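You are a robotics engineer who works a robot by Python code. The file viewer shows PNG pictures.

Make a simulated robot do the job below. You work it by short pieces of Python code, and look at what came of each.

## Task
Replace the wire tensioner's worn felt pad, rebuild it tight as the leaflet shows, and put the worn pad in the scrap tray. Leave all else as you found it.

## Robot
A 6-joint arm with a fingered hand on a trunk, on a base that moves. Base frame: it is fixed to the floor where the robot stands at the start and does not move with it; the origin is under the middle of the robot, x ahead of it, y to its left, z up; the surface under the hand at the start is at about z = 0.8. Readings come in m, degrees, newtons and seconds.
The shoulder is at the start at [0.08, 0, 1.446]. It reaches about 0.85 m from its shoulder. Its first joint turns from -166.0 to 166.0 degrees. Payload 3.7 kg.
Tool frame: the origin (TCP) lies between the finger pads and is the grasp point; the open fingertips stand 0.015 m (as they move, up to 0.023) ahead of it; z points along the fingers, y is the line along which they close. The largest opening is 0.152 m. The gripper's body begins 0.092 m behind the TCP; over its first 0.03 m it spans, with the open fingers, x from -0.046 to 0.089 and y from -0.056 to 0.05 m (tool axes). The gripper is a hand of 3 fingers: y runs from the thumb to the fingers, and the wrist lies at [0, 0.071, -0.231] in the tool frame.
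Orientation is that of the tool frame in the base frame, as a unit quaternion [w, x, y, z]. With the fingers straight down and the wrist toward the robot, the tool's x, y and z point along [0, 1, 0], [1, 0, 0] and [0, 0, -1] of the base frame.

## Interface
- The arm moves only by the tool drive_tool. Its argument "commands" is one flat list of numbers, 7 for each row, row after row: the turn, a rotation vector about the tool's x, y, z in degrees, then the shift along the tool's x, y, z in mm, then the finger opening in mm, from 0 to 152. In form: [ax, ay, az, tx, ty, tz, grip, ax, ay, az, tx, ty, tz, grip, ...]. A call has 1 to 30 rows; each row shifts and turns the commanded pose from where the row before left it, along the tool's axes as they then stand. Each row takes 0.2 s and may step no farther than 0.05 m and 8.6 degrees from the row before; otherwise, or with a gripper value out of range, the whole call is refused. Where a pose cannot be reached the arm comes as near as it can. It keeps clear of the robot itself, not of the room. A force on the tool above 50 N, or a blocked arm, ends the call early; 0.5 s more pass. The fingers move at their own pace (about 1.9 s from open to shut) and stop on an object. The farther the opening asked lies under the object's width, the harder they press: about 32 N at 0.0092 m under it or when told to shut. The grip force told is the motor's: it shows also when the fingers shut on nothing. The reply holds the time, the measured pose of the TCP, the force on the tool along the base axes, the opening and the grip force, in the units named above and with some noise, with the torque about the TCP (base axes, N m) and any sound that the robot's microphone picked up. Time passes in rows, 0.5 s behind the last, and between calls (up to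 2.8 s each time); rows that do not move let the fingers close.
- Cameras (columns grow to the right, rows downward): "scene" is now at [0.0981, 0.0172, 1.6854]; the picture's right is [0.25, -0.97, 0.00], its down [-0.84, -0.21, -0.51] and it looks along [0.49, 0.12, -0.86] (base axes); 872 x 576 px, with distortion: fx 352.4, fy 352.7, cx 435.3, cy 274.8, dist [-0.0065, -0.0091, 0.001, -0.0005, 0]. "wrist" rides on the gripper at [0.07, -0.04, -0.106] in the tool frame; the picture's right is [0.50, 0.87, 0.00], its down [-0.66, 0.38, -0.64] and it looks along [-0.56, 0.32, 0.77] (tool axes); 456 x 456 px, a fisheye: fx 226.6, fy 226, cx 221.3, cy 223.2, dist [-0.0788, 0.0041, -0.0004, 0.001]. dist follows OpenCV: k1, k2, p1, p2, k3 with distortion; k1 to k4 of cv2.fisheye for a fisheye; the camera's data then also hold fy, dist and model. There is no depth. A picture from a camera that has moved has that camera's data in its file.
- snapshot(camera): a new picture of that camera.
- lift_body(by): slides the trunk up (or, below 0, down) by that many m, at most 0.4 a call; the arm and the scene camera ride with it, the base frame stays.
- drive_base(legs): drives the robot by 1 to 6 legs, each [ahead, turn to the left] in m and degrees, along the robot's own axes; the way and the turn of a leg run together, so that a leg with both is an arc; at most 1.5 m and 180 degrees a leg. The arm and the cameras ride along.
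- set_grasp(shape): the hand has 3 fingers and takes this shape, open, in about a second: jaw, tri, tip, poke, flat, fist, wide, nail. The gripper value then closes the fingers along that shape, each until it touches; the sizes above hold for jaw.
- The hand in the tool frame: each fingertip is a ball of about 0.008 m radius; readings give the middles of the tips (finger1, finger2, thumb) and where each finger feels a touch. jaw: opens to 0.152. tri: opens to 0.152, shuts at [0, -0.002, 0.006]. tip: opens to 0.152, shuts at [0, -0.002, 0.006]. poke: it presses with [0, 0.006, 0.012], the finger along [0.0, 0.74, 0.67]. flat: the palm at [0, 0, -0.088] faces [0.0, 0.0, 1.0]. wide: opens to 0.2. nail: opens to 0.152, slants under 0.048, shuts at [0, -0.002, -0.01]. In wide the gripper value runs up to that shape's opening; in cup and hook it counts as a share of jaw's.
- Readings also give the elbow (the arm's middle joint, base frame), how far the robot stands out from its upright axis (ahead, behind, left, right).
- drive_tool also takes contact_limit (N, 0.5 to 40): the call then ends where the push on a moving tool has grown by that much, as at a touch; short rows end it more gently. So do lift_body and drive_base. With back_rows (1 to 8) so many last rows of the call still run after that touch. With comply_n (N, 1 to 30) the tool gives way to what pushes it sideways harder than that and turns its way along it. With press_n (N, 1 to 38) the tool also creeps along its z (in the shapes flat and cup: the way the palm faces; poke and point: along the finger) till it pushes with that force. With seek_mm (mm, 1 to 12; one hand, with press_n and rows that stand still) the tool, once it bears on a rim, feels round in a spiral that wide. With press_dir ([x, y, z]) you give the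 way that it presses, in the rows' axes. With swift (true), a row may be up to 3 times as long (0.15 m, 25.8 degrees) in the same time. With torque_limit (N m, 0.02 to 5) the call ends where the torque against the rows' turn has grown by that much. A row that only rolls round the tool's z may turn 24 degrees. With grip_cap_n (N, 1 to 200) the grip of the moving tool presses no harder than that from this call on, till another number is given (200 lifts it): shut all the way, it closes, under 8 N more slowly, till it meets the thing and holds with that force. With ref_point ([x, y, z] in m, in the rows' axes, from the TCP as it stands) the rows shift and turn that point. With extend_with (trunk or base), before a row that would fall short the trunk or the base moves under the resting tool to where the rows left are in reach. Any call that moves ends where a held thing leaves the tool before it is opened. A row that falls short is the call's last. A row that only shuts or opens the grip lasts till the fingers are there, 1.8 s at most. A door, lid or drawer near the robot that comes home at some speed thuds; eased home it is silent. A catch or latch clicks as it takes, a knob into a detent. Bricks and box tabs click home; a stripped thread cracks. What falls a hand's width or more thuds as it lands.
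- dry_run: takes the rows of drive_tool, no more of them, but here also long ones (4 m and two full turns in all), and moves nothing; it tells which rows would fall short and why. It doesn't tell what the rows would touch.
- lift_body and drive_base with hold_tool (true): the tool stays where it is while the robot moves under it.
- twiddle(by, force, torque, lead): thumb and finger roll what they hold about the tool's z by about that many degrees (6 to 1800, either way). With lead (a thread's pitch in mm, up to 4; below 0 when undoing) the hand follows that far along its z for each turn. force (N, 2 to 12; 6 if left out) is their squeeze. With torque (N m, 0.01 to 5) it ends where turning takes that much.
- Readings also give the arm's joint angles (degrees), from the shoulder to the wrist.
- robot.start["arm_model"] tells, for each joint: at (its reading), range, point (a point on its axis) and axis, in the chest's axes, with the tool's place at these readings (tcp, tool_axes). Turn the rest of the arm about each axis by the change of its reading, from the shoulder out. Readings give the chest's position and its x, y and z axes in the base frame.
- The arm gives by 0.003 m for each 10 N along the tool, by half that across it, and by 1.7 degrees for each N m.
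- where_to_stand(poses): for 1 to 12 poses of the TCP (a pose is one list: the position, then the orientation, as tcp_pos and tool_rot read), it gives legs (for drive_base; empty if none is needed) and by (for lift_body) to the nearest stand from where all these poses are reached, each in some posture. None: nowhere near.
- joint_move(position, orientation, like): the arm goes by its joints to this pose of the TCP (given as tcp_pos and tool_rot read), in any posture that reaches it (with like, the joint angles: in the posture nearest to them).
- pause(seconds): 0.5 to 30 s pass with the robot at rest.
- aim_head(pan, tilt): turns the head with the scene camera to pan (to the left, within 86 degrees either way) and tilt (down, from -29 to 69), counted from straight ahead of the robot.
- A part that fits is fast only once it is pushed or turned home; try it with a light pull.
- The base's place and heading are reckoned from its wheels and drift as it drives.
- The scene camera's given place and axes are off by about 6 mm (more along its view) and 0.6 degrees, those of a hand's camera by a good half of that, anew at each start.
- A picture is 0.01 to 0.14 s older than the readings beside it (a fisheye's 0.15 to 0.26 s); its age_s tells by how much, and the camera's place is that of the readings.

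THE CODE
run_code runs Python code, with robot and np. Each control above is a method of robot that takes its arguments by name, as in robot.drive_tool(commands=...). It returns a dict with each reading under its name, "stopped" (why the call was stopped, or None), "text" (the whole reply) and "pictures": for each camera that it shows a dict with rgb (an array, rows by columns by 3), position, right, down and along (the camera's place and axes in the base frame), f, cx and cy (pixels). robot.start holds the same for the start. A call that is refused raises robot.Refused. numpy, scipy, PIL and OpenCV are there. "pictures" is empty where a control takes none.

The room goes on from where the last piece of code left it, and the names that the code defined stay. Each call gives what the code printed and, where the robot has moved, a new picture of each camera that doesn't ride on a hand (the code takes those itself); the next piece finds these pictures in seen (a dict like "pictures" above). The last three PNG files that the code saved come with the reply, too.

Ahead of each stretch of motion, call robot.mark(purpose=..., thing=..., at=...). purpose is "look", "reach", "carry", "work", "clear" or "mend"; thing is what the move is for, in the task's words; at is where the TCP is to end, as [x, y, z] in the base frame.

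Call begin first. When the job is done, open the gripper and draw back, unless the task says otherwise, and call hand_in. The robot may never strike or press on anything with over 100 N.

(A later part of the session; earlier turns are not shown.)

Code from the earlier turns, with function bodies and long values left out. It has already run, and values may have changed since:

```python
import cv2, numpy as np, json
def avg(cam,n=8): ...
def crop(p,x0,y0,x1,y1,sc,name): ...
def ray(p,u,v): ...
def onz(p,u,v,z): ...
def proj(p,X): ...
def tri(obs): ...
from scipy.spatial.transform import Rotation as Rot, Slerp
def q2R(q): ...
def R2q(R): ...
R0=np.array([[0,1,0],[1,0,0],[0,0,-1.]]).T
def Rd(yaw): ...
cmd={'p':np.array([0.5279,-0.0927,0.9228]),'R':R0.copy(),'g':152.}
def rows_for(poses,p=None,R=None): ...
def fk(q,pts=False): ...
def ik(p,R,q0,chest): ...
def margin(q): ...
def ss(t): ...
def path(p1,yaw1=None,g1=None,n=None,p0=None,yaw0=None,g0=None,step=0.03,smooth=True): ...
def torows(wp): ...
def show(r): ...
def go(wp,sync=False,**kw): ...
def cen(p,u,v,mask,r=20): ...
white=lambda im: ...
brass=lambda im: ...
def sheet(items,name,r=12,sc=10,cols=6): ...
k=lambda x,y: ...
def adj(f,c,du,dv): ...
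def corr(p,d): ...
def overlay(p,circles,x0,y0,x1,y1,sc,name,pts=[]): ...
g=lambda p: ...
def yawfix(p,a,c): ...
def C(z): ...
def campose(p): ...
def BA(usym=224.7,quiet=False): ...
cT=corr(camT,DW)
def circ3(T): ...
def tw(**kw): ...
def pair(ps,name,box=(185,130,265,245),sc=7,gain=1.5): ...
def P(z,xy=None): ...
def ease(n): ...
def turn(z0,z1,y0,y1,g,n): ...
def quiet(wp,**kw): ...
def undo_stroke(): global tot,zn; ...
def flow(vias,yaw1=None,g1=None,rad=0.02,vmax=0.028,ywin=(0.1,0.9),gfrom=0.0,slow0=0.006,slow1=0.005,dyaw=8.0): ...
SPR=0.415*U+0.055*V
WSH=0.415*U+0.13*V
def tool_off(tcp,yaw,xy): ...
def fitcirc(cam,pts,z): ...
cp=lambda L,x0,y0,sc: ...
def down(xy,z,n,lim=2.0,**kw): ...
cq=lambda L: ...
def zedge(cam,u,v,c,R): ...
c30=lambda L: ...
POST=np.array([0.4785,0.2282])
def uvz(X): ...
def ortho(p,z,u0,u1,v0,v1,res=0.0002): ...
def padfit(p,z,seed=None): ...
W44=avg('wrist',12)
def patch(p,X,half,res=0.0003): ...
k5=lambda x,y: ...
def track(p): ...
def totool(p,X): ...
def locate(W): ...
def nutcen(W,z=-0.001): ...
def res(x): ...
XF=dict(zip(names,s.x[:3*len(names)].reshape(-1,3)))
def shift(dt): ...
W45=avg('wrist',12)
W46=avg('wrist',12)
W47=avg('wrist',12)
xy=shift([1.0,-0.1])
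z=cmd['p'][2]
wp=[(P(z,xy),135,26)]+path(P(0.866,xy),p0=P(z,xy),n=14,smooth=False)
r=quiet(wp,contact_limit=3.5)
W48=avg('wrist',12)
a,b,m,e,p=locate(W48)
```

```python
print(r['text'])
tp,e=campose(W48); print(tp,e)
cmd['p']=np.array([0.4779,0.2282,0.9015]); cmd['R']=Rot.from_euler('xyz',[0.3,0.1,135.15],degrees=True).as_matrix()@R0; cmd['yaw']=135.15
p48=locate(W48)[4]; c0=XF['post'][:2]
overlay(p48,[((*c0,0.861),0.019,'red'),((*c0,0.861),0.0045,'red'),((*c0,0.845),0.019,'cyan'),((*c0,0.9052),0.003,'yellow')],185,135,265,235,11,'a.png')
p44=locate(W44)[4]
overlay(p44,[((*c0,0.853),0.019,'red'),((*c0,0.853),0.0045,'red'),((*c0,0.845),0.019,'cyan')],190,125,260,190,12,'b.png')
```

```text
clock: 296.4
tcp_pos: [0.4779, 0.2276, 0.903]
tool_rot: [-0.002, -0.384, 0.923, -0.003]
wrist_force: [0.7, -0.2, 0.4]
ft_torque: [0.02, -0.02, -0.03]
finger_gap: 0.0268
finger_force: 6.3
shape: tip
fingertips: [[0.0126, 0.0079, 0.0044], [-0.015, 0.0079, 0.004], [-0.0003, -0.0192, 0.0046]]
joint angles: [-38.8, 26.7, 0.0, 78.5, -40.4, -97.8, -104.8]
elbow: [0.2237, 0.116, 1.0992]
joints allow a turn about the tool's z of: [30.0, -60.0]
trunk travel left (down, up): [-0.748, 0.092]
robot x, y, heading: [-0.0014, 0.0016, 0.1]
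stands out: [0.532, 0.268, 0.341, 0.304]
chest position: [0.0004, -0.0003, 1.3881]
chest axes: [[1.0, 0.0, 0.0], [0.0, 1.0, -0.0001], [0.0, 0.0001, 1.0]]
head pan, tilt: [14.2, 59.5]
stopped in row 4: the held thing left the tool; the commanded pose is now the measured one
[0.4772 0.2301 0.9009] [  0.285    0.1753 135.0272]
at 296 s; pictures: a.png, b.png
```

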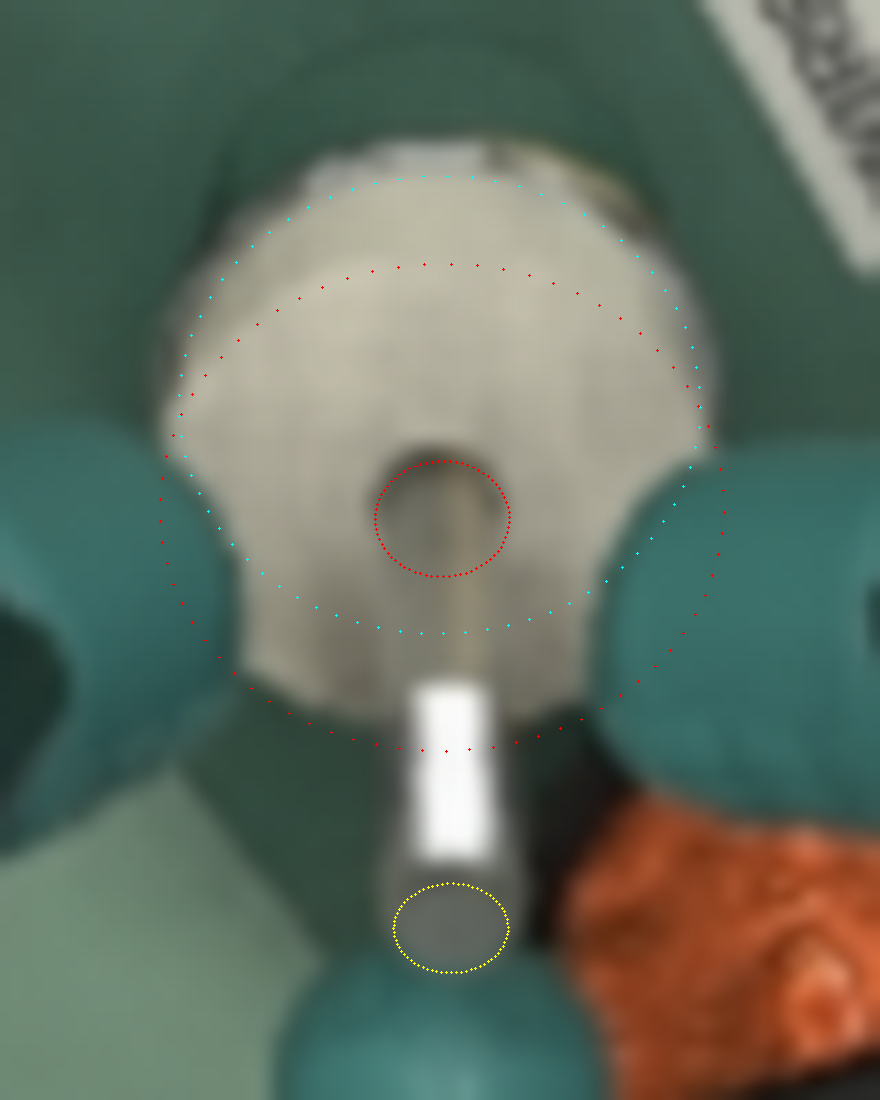

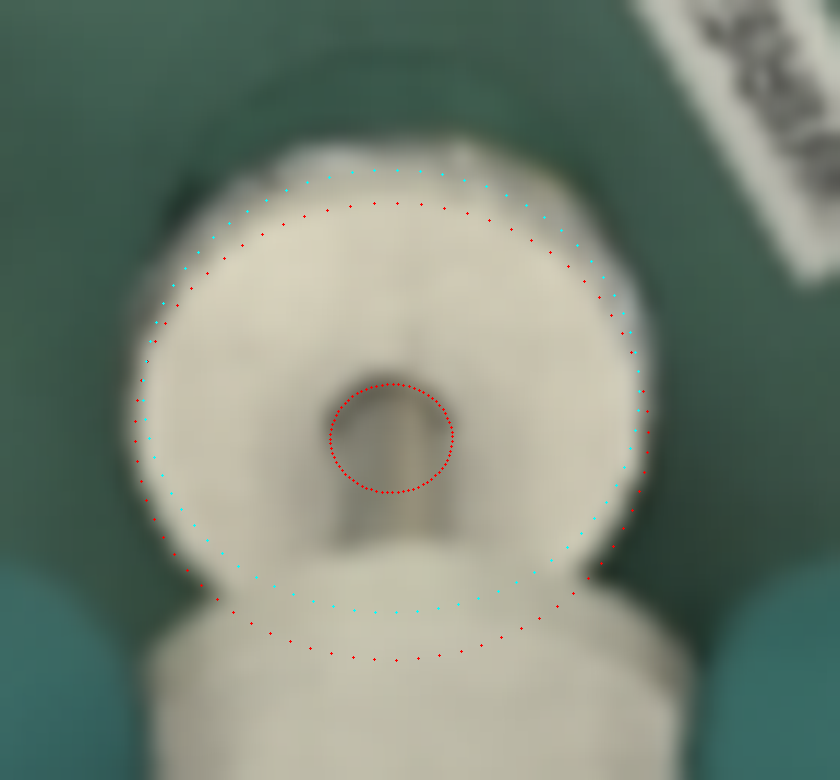

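```python
robot.mark(purpose='reach',thing="wire tensioner's washer",at=[*WSH,0.815])
p0=cmd['p'][:2].copy()
wp=flow([P(0.94,p0),P(0.925,p0+0.5*(WSH-p0)),P(0.875,WSH),P(0.836,WSH)],yaw1=135,g1=58,rad=[0.012,0.03,0.03],vmax=0.026); wp+=[wp[-1]]*3
print(robot.dry_run(commands=torows(wp))['text'])
r=quiet(wp)
W49=avg('wrist',10); print(campose(W49))
overlay(cT|{'rgb':W49['rgb']},[((0,0,0.027),0.0205,'cyan'),((0,0,0.027),0.0045,'cyan')],175,140,275,230,10,'a.png')
```

```text
every row is in reach
fingertips at the last pose, as now bent (base frame): [[0.349, 0.234, 0.833], [0.369, 0.254, 0.833], [0.377, 0.225, 0.832]]
None 299.6 [0.3639, 0.237, 0.8392] yaw [ -0.1  -0.1 134.9] F [0.12, -0.16, 0.09] T [-0.01, -0.01, 0.02] gap 0.0578 0.0 c [-0.6  0.2] 37.5 tz [0.0064, 0.0057, 0.0059] [0.3641 0.2376] {}
(array([0.3638, 0.2375, 0.8382]), array([ -0.0361,   0.0244, 134.9055]))
at 300 s; pictures: scene, a.png
```

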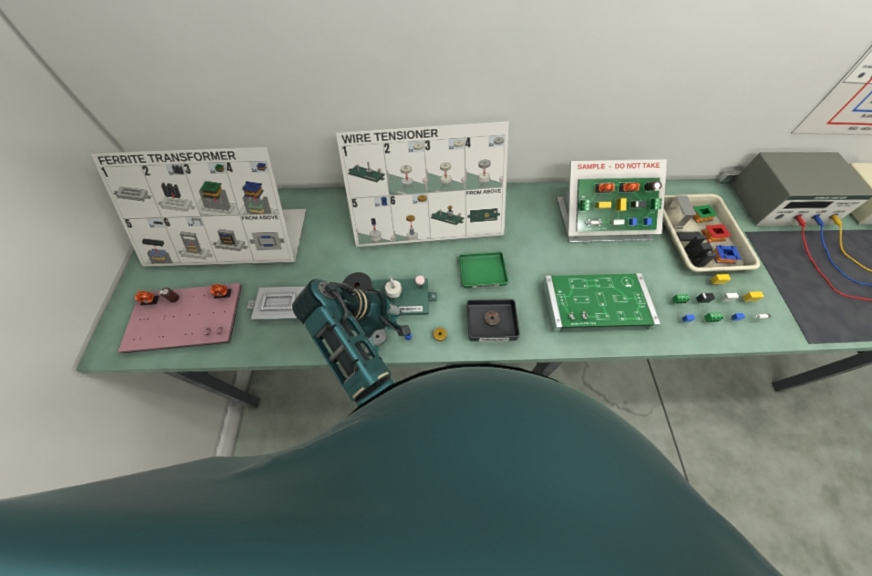

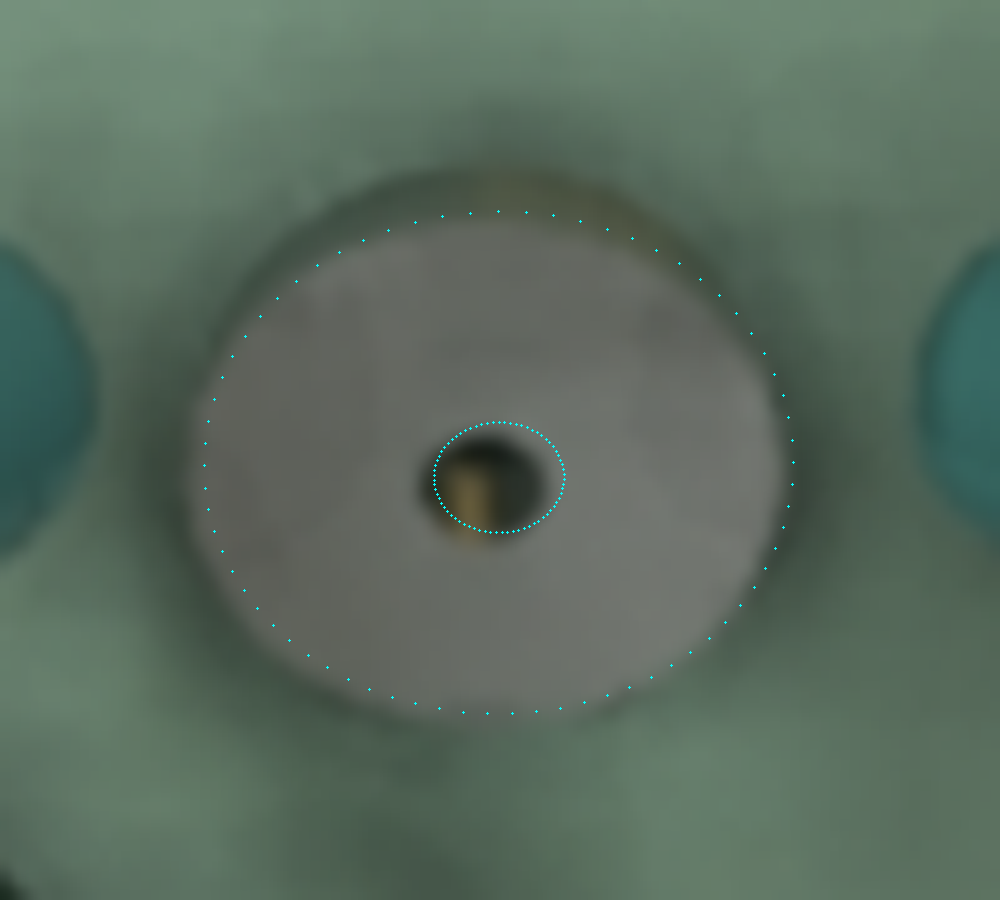

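```python
cmd['p'][2]+=0.0022
xy=shift([-0.6,-0.6])
wp=path(P(0.820,xy),n=4,smooth=False)+path(P(0.810,xy),p0=P(0.820,xy),n=6,smooth=False)
r=quiet(wp,contact_limit=2.0); print(r.get('touch'))
assert r['stopped']
cmd['p']=P(r['tcp_pos'][2]-0.0003,xy); print(campose(avg('wrist',1)))
z=cmd['p'][2]-0.0004
r=quiet([(P(z,xy),135,28)]*2,grip_cap_n=10); print(r.get('touch'),r['fingertips'])
W50=avg('wrist',8)
robot.mark(purpose='carry',thing="wire tensioner's washer",at=[*POST,0.876])
r=quiet([(P(z+0.002,xy),135,28),(P(z+0.006,xy),135,28),(P(z+0.012,xy),135,28)]); print(r.get('touch'),r['fingertips'])
W51=avg('wrist',8); pair([W50,W51],'a.png',box=(180,160,270,245),sc=7,gain=1.3)
```

```text
stopped in row 8: the force on the tool changed by as much as was asked; the commanded pose now lies on the row's line, as far along as the tool got 301.7 [0.366, 0.2395, 0.8155] yaw [ -0.1  -0.1 134.9] F [-0.4, 0.0, 0.7] T [0.02, 0.01, 0.02] gap 0.0578 0.0 c [-0.6  0.2] 37.5 tz [0.0064, 0.0057, 0.0059] [0.3662 0.2401] {}
[[0.0319, 0.0176, 0.0161], None, None]
(array([0.3653, 0.2393, 0.8143]), array([ -0.0232,  -0.0023, 135.0341]))
None 303.2 [0.3663, 0.2389, 0.8151] yaw [ -0.1  -0.1 134.9] F [0.7, 0.3, -0.2] T [0.02, 0.04, 0.0] gap 0.0397 7.1 c [ 0.5 -0.1] 25.9 tz [0.0051, 0.0046, 0.0055] [0.366  0.2385] {}
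[[0.0174, 0.0091, 0.0054], [-0.0179, 0.0088, 0.0043], [-0.0009, -0.0198, 0.0056]] [[0.0233, 0.0122, 0.0051], [-0.0223, 0.0122, 0.0046], [0.0, -0.026, 0.0055]]
None 304.3 [0.3645, 0.2377, 0.8282] yaw [ -0.1  -0.1 134.9] F [0.2, 1.6, -1.4] T [0.02, 0.01, -0.01] gap 0.0399 10.6 c [ 0.5 -0.1] 25.9 tz [0.0051, 0.0046, 0.0055] [0.3642 0.2373] {}
[[0.0176, 0.0092, 0.0048], [-0.0169, 0.0092, 0.0046], [-0.0015, -0.0194, 0.0058]] [[0.0233, 0.0122, 0.0051], [-0.0223, 0.0122, 0.0046], [0.0, -0.026, 0.0055]]
at 304 s; pictures: scene, a.png
```

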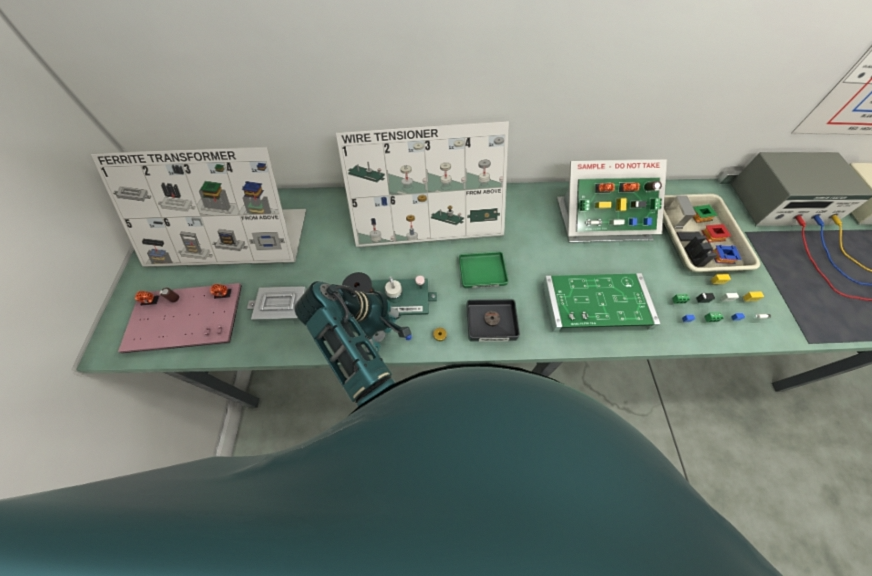

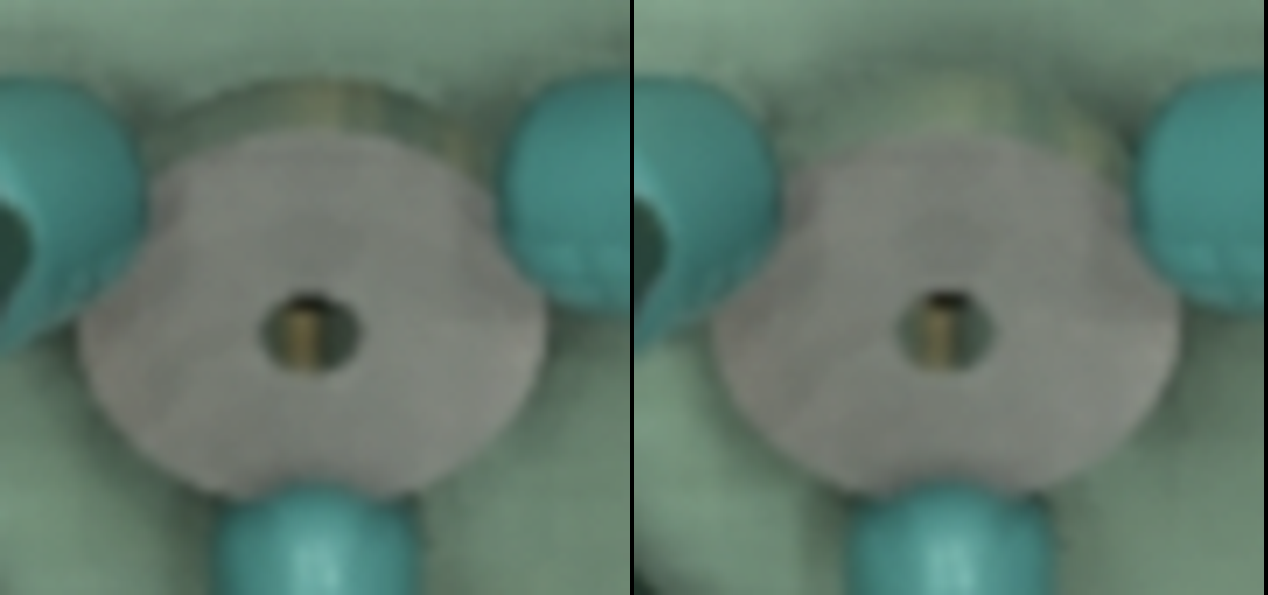

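```python
POST=np.array([0.4779,0.2287])
p0=cmd['p'][:2].copy()
wp=flow([P(0.885,p0),P(0.95,p0+0.55*(POST-p0)),P(0.95),P(0.929)],rad=[0.03,0.03,0.012],vmax=0.024,slow0=0.006,slow1=0.003); wp+=[wp[-1]]*5
print(len(wp),robot.dry_run(commands=torows(wp))['text'])
r=quiet(wp); print(r.get('touch'))
W52=avg('wrist',12); a,b,m,e,p=locate(W52); print(a*1000,b*1000,m,e)
crop(W52,185,160,265,245,12,'a.png')
```

```text
19 every row is in reach
fingertips at the last pose, as now bent (base frame): [[0.452, 0.222, 0.925], [0.484, 0.253, 0.925], [0.496, 0.21, 0.925]]
None 308.6 [0.4794, 0.2288, 0.9283] yaw [ -0.1  -0.1 134.9] F [0.13, 0.0, -0.98] T [0.02, 0.01, -0.01] gap 0.0399 9.3 c [ 0.5 -0.1] 25.9 tz [0.0051, 0.0046, 0.0055] [0.4791 0.2284] {}
[[0.0186, 0.009, 0.005], [-0.0177, 0.0086, 0.0055], [-0.001, -0.0206, 0.005]]
[ 0.218   0.1109 22.6407] [ 0.3074  0.1263 72.6406] 7 0.39
at 309 s; pictures: scene, a.png
```

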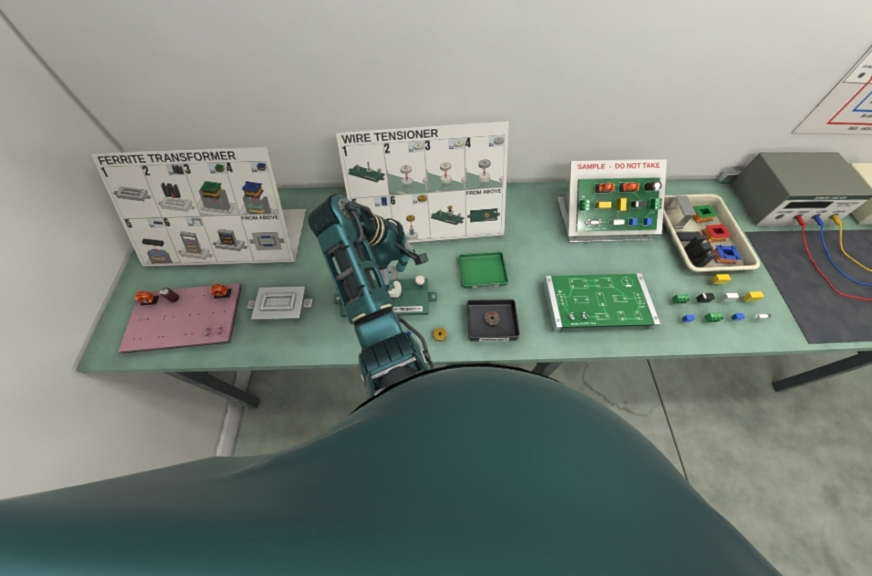

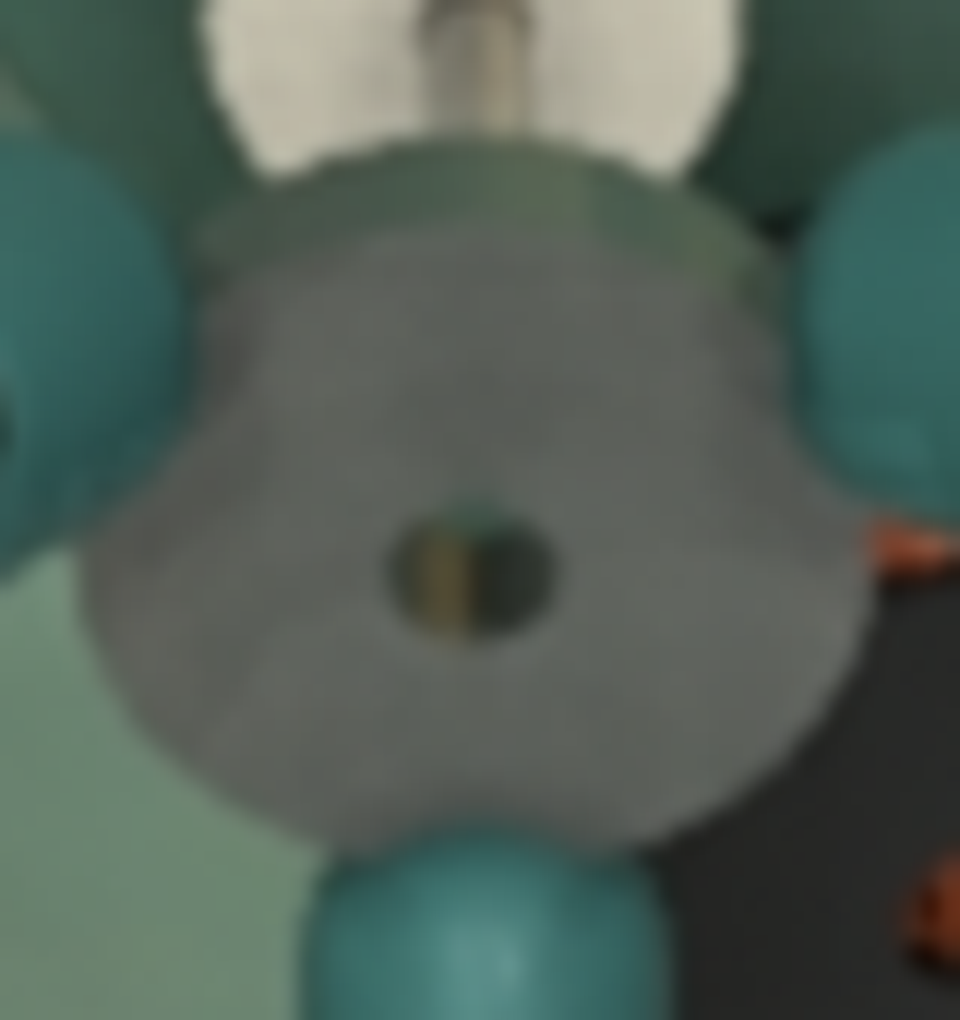

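```python
hole=cp([(386,572),(560,572),(473,498),(473,646)],185,160,12); outer=cp([(75,580),(877,580),(150,740),(800,740),(300,845),(660,845),(478,222)],185,160,12)
for z in (0.0035,0.005,0.0065):
    c,rr=fitcirc(cT,hole,z); c2,r2=fitcirc(cT,outer,z); print(z,(c*1000).round(2),round(rr*2000,2),(c2*1000).round(2),round(r2*2000,2))
c,_=fitcirc(cT,outer,0.0045); d=(a[:2]-c)*1000; print(d)
xy=shift(d*0.8); z=cmd['p'][2]
wp=[(P(z-0.002,xy),135,28),(P(z-0.0035,xy),135,28)]+path(P(0.904,xy),p0=P(z-0.0035,xy),n=11,smooth=False)
r=quiet(wp,contact_limit=2.5); print(r.get('touch'))
if r['stopped']: cmd['p']=P(r['tcp_pos'][2]+0.0002,xy)
W53=avg('wrist',12); a,b,m,e,p=locate(W53); print(a*1000,b*1000,m,e)
pair([W52,W53],'a.png',box=(185,140,265,245),sc=7,gain=1.2)
```

```text
0.0035 [-0.38 -0.39] 9.05 [-0.51 -0.05] 41.07
0.005 [-1.31  0.17] 9.18 [-1.45  0.52] 41.62
0.0065 [-2.25  0.73] 9.3 [-2.39  1.08] 42.18
[ 1.354  -0.2177]
stopped in row 12: the force on the tool changed by as much as was asked; the commanded pose now lies on the row's line, as far along as the tool got 311.4 [0.4786, 0.2264, 0.9114] yaw [ -0.1  -0.1 134.9] F [0.3, 0.3, -1.4] T [0.0, -0.02, -0.04] gap 0.0398 9.5 c [ 0.5 -0.1] 25.9 tz [0.0051, 0.0046, 0.0055] [0.4783 0.226 ] {}
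[[0.0178, 0.0102, 0.0047], [-0.0187, 0.0094, 0.0051], [-0.0009, -0.0201, 0.005]]
[-2.2288 -0.3132  4.7393] [-2.2405 -0.3272 54.7393] 7 0.23
at 311 s; pictures: scene, a.png
```

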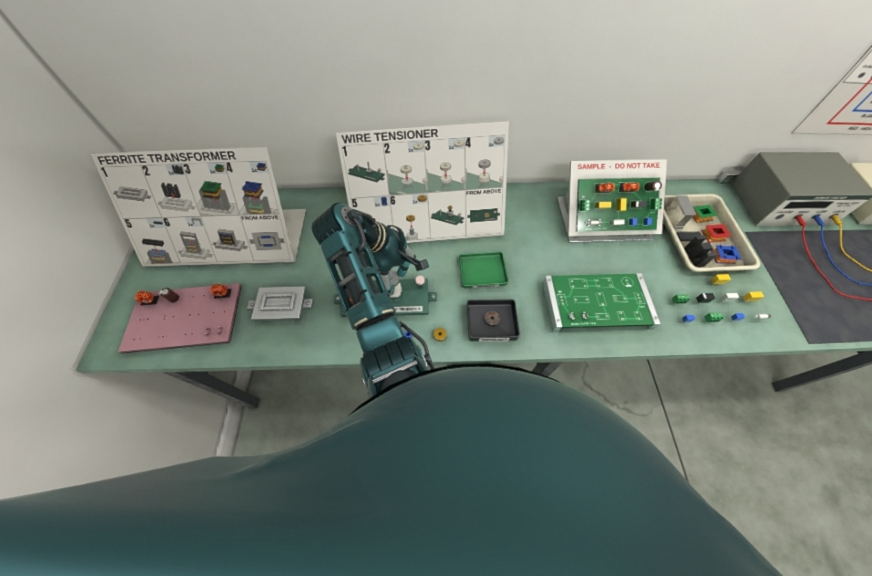

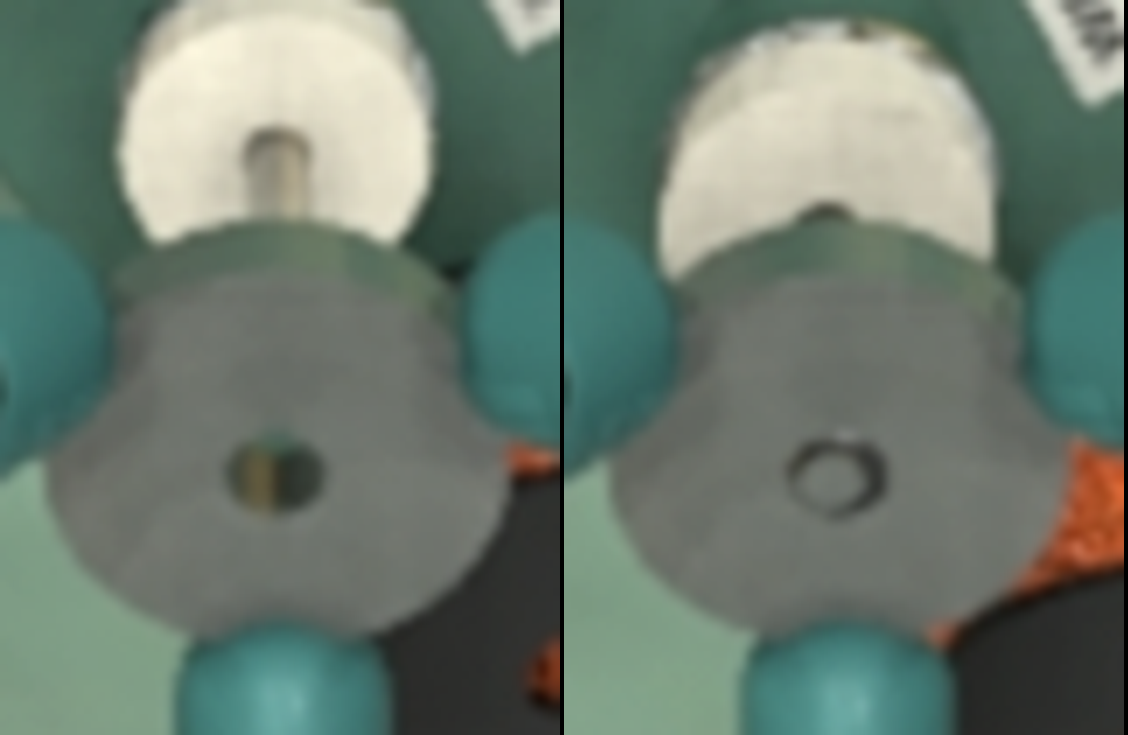

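```python
xy=shift([-0.5,-0.3]); z=cmd['p'][2]
wp=[(P(z-0.001,xy),135,28)]+path(P(0.869,xy),p0=P(z-0.001,xy),n=13,smooth=False)
r=quiet(wp,contact_limit=4.5); print(r.get('touch'))
if r['stopped']: cmd['p']=P(r['tcp_pos'][2]-0.0003,xy)
W54=avg('wrist',12); a,b,m,e,p=locate(W54); print(a*1000,b*1000,m,e)
pair([W53,W54],'a.png',box=(185,150,265,270),sc=7,gain=1.2)
```

```text
stopped in row 6: the force on the tool changed by as much as was asked; the commanded pose now lies on the row's line, as far along as the tool got 313.1 [0.477, 0.2273, 0.903] yaw [ -0.1  -0.1 134.9] F [0.6, -0.1, 1.0] T [0.03, -0.01, 0.02] gap 0.0404 10.2 c [ 0.5 -0.1] 25.9 tz [0.0051, 0.0046, 0.0055] [0.4767 0.2269] {}
[[0.0183, 0.0103, 0.0055], [-0.0184, 0.0093, 0.0046], [-0.0003, -0.0205, 0.0053]]
[-2.0772 -0.0804 -3.2845] [-2.0315 -0.1316 46.7154] 7 0.49
at 313 s; pictures: scene, a.png
```

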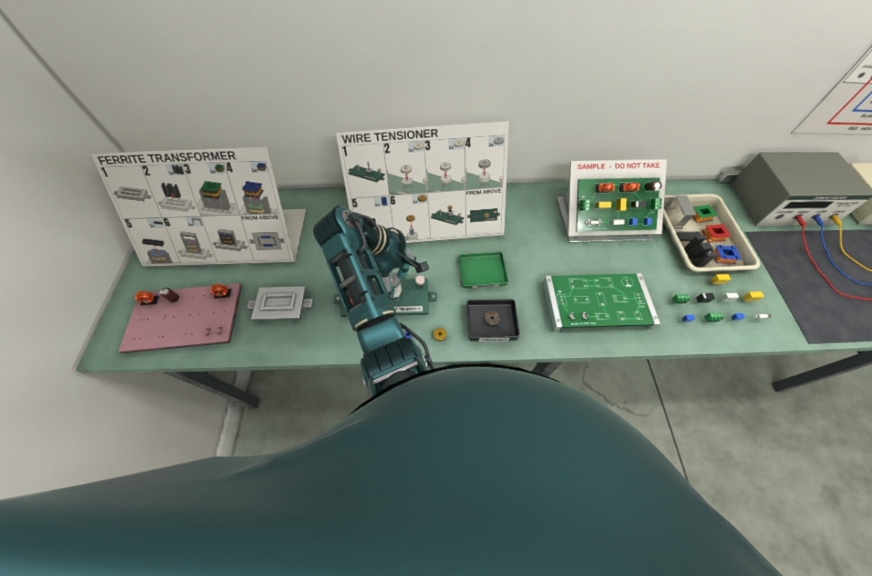

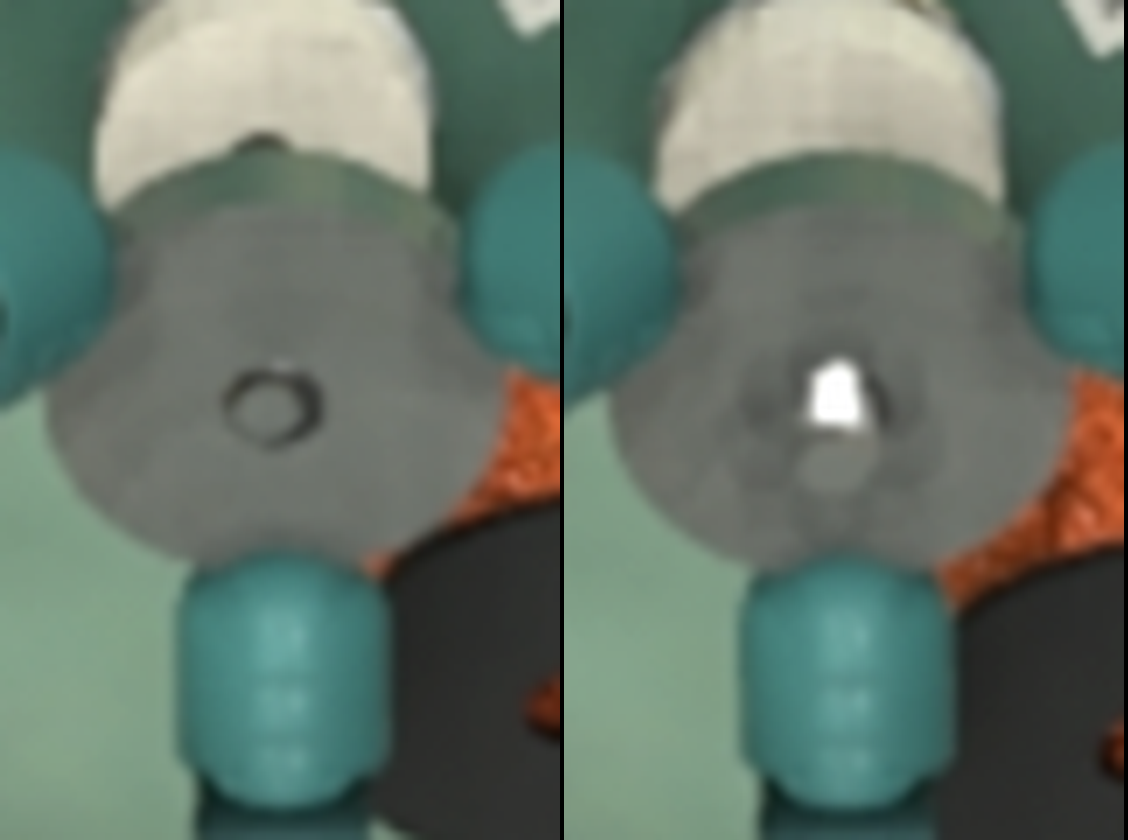

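```python
xy=shift([-0.8,-0.8]); z=cmd['p'][2]
wp=[(P(z,xy),135,28)]+path(P(0.869,xy),p0=P(z,xy),n=12,smooth=False)
r=quiet(wp,contact_limit=4.5); print(r.get('touch'))
if r['stopped']: cmd['p']=P(r['tcp_pos'][2]-0.0003,xy)
W55=avg('wrist',12); a,b,m,e,p=locate(W55); print(a*1000,b*1000,m,e,xy)
pair([W54,W55],'a.png',box=(185,150,265,270),sc=7,gain=1.2)
```

```text
stopped in row 13: the force on the tool changed by as much as was asked; the commanded pose now lies on the row's line, as far along as the tool got 316.3 [0.4777, 0.2261, 0.8743] yaw [ -0.1  -0.1 134.9] F [0.4, -0.6, 1.7] T [0.0, -0.02, 0.02] gap 0.0404 10.4 c [ 0.5 -0.1] 25.9 tz [0.0051, 0.0046, 0.0055] [0.4774 0.2257] {}
[[0.0173, 0.0109, 0.0061], [-0.0184, 0.0094, 0.0047], [-0.0015, -0.0208, 0.0063]]
[ -1.0262   0.9889 -31.9347] [-0.9679  0.9835 18.0652] 6 0.3 [0.479 0.228]
at 316 s; pictures: scene, a.png
```

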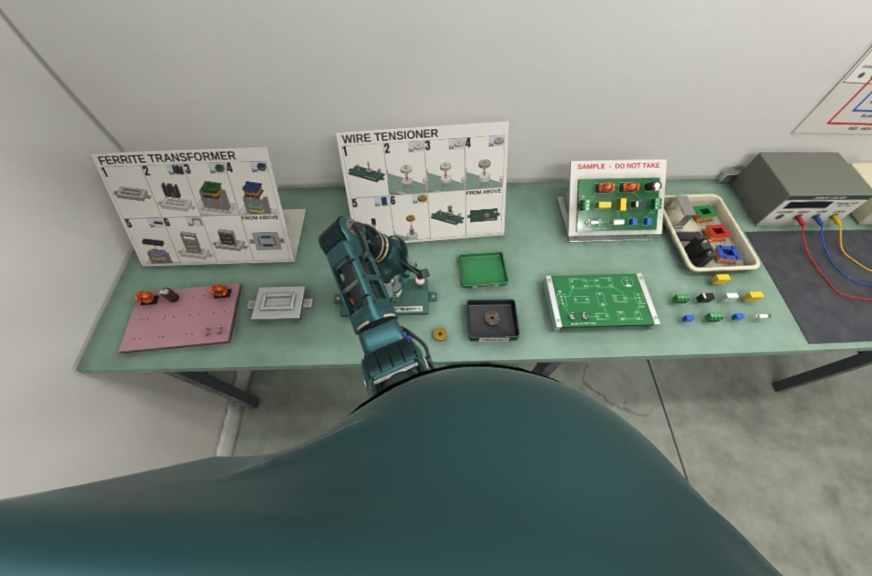

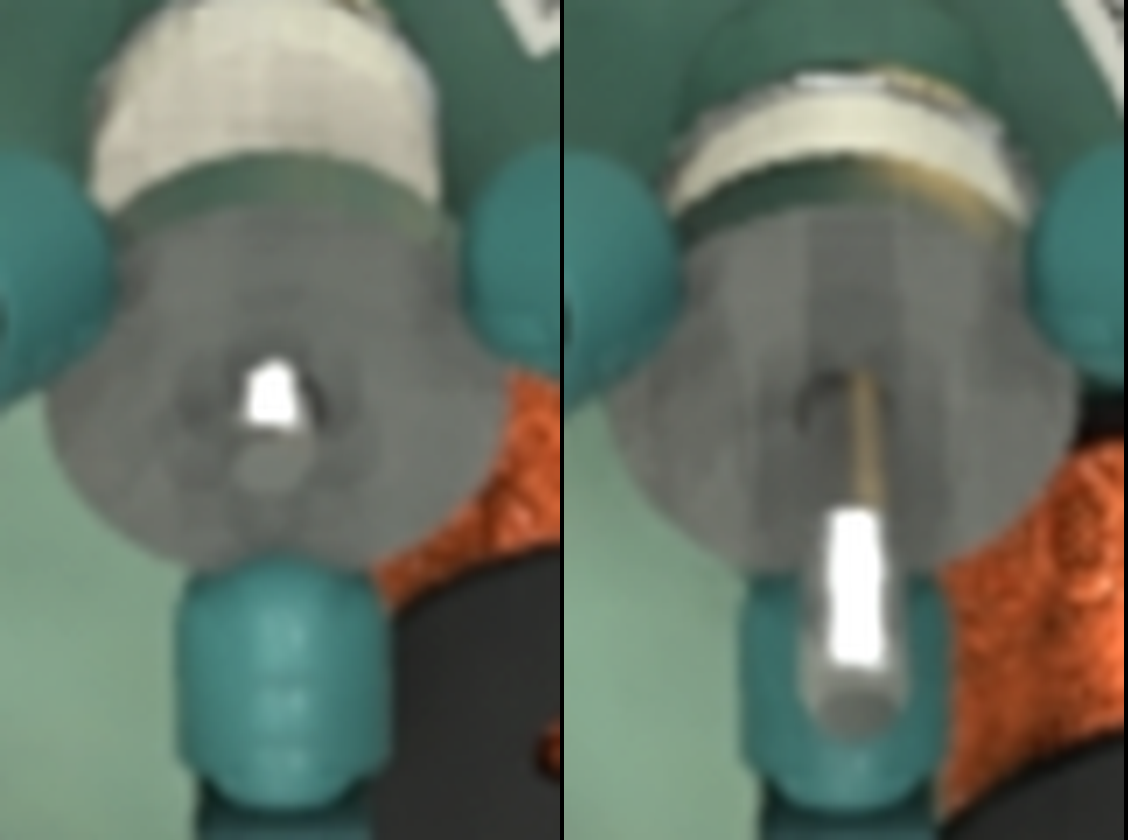

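```python
POST=xy.copy()
robot.mark(purpose='clear',thing="wire tensioner's washer",at=[*POST,0.94])
r=quiet([(cmd['p'].copy(),135,54)]); W56=avg('wrist',6)
robot.mark(purpose='reach',thing="wire tensioner's spring",at=[*SPR,0.823])
wp=flow([P(0.943),P(0.93,POST+0.5*(SPR-POST)),P(0.885,SPR),P(0.850,SPR)],g1=38,gfrom=0.4,rad=[0.012,0.03,0.025],vmax=0.026); wp+=[wp[-1]]*3
print(robot.dry_run(commands=torows(wp))['text'])
r=quiet(wp)
W57=avg('wrist',10); print(campose(W57))
overlay(cT|{'rgb':W57['rgb']},[((0,0,0.0255),0.0078,'cyan'),((0,0,0.0505),0.0078,'yellow')],185,140,265,220,10,'a.png')
```

```text
None 317.8 [0.4783, 0.228, 0.8741] yaw [ -0.1  -0.1 134.9] F [0.0, 0.09, 0.62] T [0.0, 0.01, -0.02] gap 0.0515 0.0 c [ 0.6 -0.7] 34.6 tz [0.0065, 0.0064, 0.0076] [0.4784 0.227 ] {}
every row is in reach
fingertips at the last pose, as now bent (base frame): [[0.351, 0.157, 0.843], [0.394, 0.199, 0.843], [0.409, 0.141, 0.842]]
None 321.0 [0.3836, 0.1669, 0.8489] yaw [ -0.1  -0.1 134.9] F [-0.39, -0.12, 0.01] T [-0.01, -0.04, 0.02] gap 0.0372 0.1 c [-0.5  0.1] 27.0 tz [0.0059, 0.0057, 0.0061] [0.3839 0.1673] {}
(array([0.3833, 0.167 , 0.8482]), array([  0.0531,  -0.0159, 134.9593]))
at 321 s; pictures: scene, a.png
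```

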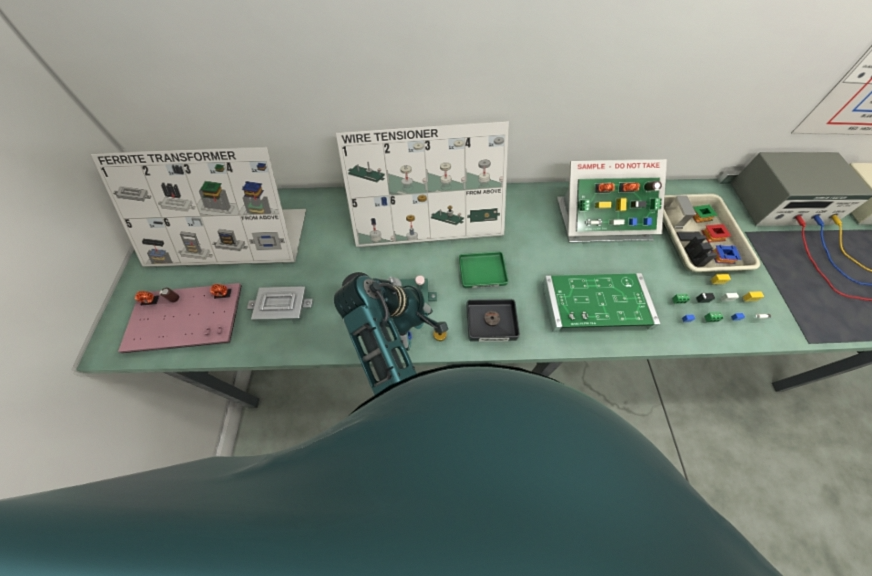

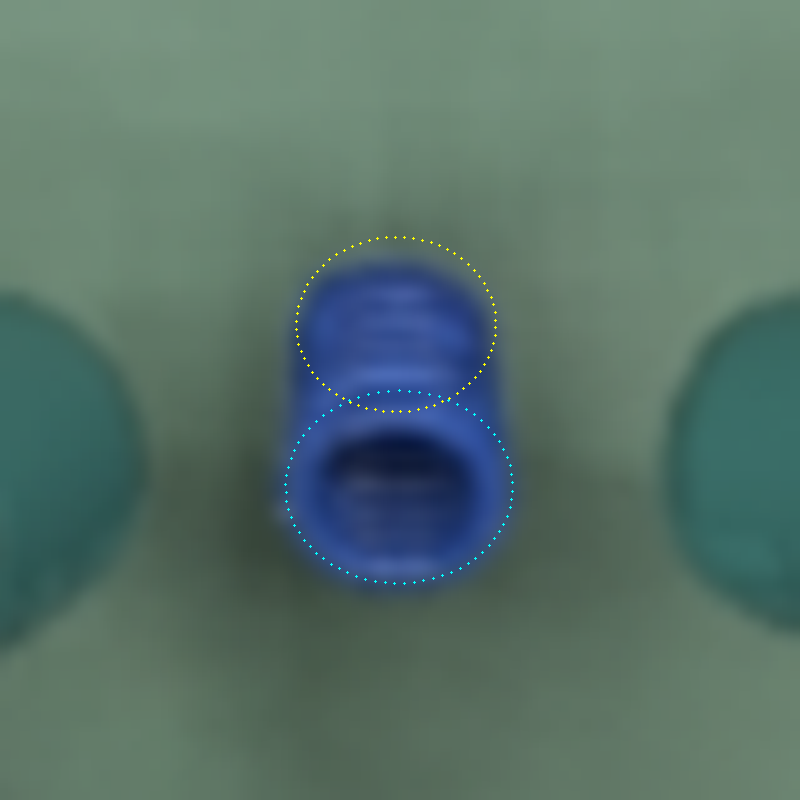

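```python
cmd['p'][2]-=0.0012
xy=shift([-0.4,0.3])
wp=flow([P(0.8232,xy)],vmax=0.010); wp.append(wp[-1])
r=quiet(wp,contact_limit=3); assert not r['stopped']
r=quiet([(P(0.8232,xy),135,2)]*2,grip_cap_n=6); print(r.get('touch'))
W58=avg('wrist',6)
assert 0.008<r['finger_gap']<0.018
robot.mark(purpose='carry',thing="wire tensioner's spring",at=[*POST,0.893])
p0=xy.copy()
wp=flow([P(0.89,p0),P(0.957,p0+0.55*(POST-p0)),P(0.957),P(0.938)],rad=[0.03,0.03,0.012],vmax=0.026,slow0=0.005,slow1=0.003); wp+=[wp[-1]]*5
print(len(wp),robot.dry_run(commands=torows(wp))['text'])
r=quiet(wp); print(r.get('touch'))
W59=avg('wrist',12); a,b,m,e,p=locate(W59); print(a*1000,b*1000,m,e)
pair([W58,W59],'a.png',box=(195,150,255,235),sc=10,gain=1.3)
```

```text
None 322.4 [0.3843, 0.1659, 0.8227] yaw [ -0.1  -0.1 134.9] F [-0.1, 0.0, 1.2] T [-0.02, -0.02, -0.01] gap 0.0372 0.1 c [-0.5  0.1] 27.0 tz [0.0059, 0.0057, 0.0061] [0.3846 0.1663] {}
None 324.2 [0.3841, 0.1658, 0.823] yaw [ -0.1  -0.1 134.9] F [0.0, 0.03, 0.32] T [0.01, 0.02, -0.01] gap 0.0108 5.4 c [-1.2  2.3] 14.3 tz [0.0067, 0.0056, 0.0055] [0.3833 0.1683] {}
[[0.0062, 0.007, 0.0068], [-0.0085, 0.0038, 0.0061], [-0.0002, -0.0064, 0.0057]]
20 every row is in reach
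fingertips at the last pose, as now bent (base frame): [[0.465, 0.224, 0.932], [0.483, 0.243, 0.932], [0.487, 0.219, 0.932]]
None 328.7 [0.4778, 0.2298, 0.9398] yaw [ -0.1  -0.1 134.9] F [-0.03, -0.11, -0.39] T [-0.01, 0.02, 0.04] gap 0.0107 6.1 c [-2.2  1.6] 13.7 tz [0.0058, 0.0056, 0.0055] [0.4782 0.2325] {}
[[0.0043, 0.0044, 0.0063], [-0.0078, 0.0037, 0.0055], [-0.0018, -0.0067, 0.006]]
[-0.4238 -0.5448 33.5307] [-0.3484 -0.5924 83.5306] 7 0.78
at 329 s; pictures: scene, a.png
```

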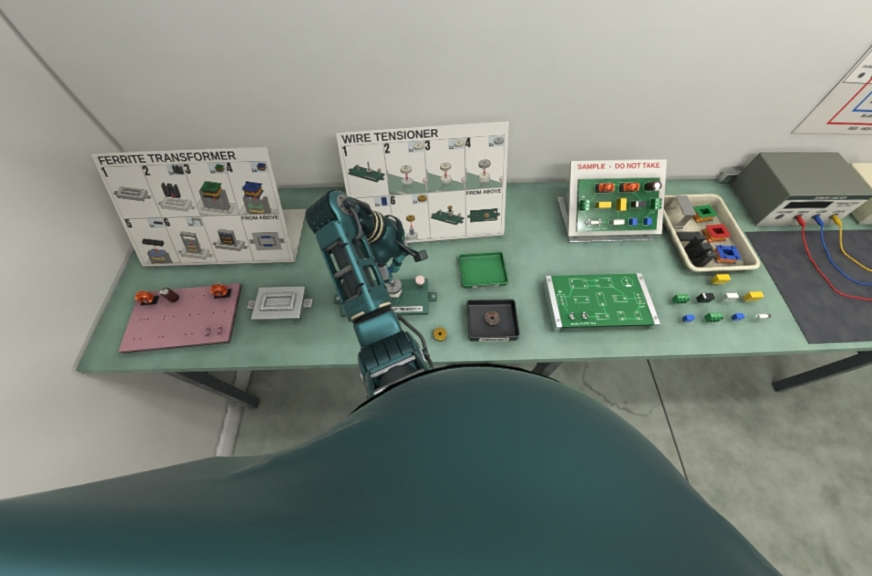

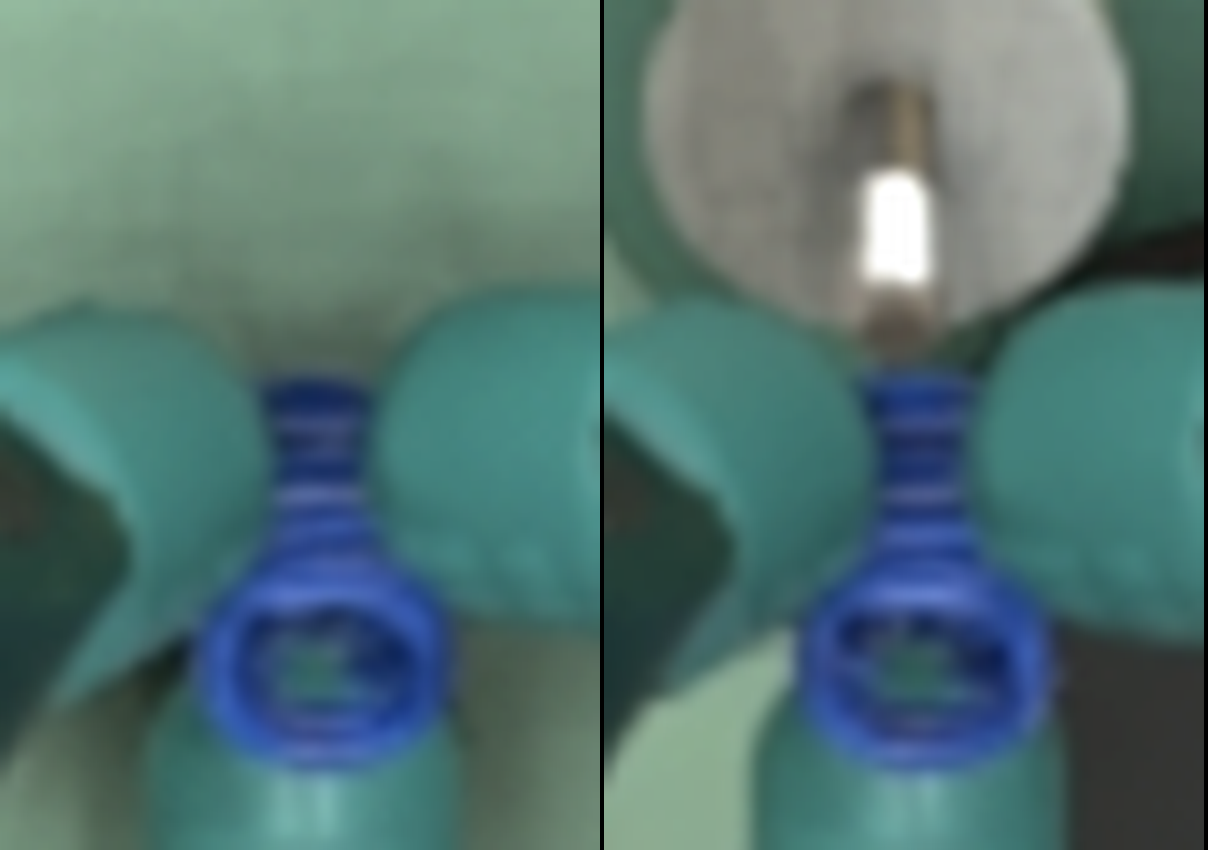

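```python
sc_=onz(cT,226.8,216.0,-0.0003); d=(a[:2]-sc_[:2])*1000; print(sc_*1000,d)
p0=cmd['p'][:2].copy(); xy=shift(d*0.7); z=cmd['p'][2]
wp=[(P(z-0.002,(xy+p0)/2),135,2),(P(z-0.005,xy),135,2)]+[(P(z-0.0065,xy),135,2)]*3
r=quiet(wp)
W60=avg('wrist',12); a,b,m,e,p=locate(W60); print(a*1000,b*1000,m,e)
pair([W59,W60],'a.png',box=(195,150,255,235),sc=10,gain=1.3)
```

```text
[-2.7741  2.9927 -0.3   ] [ 2.3503 -3.5375]
None 330.2 [0.4797, 0.2254, 0.9332] yaw [ -0.1  -0.1 134.9] F [0.27, -0.14, -0.12] T [0.01, 0.04, -0.03] gap 0.0108 6.1 c [-0.8  1.9] 13.9 tz [0.0059, 0.006, 0.0055] [0.4789 0.2273] {}
[-0.758   3.3781 26.5133] [-0.7271  3.3154 76.5132] 7 0.4
at 330 s; pictures: scene, a.png
```

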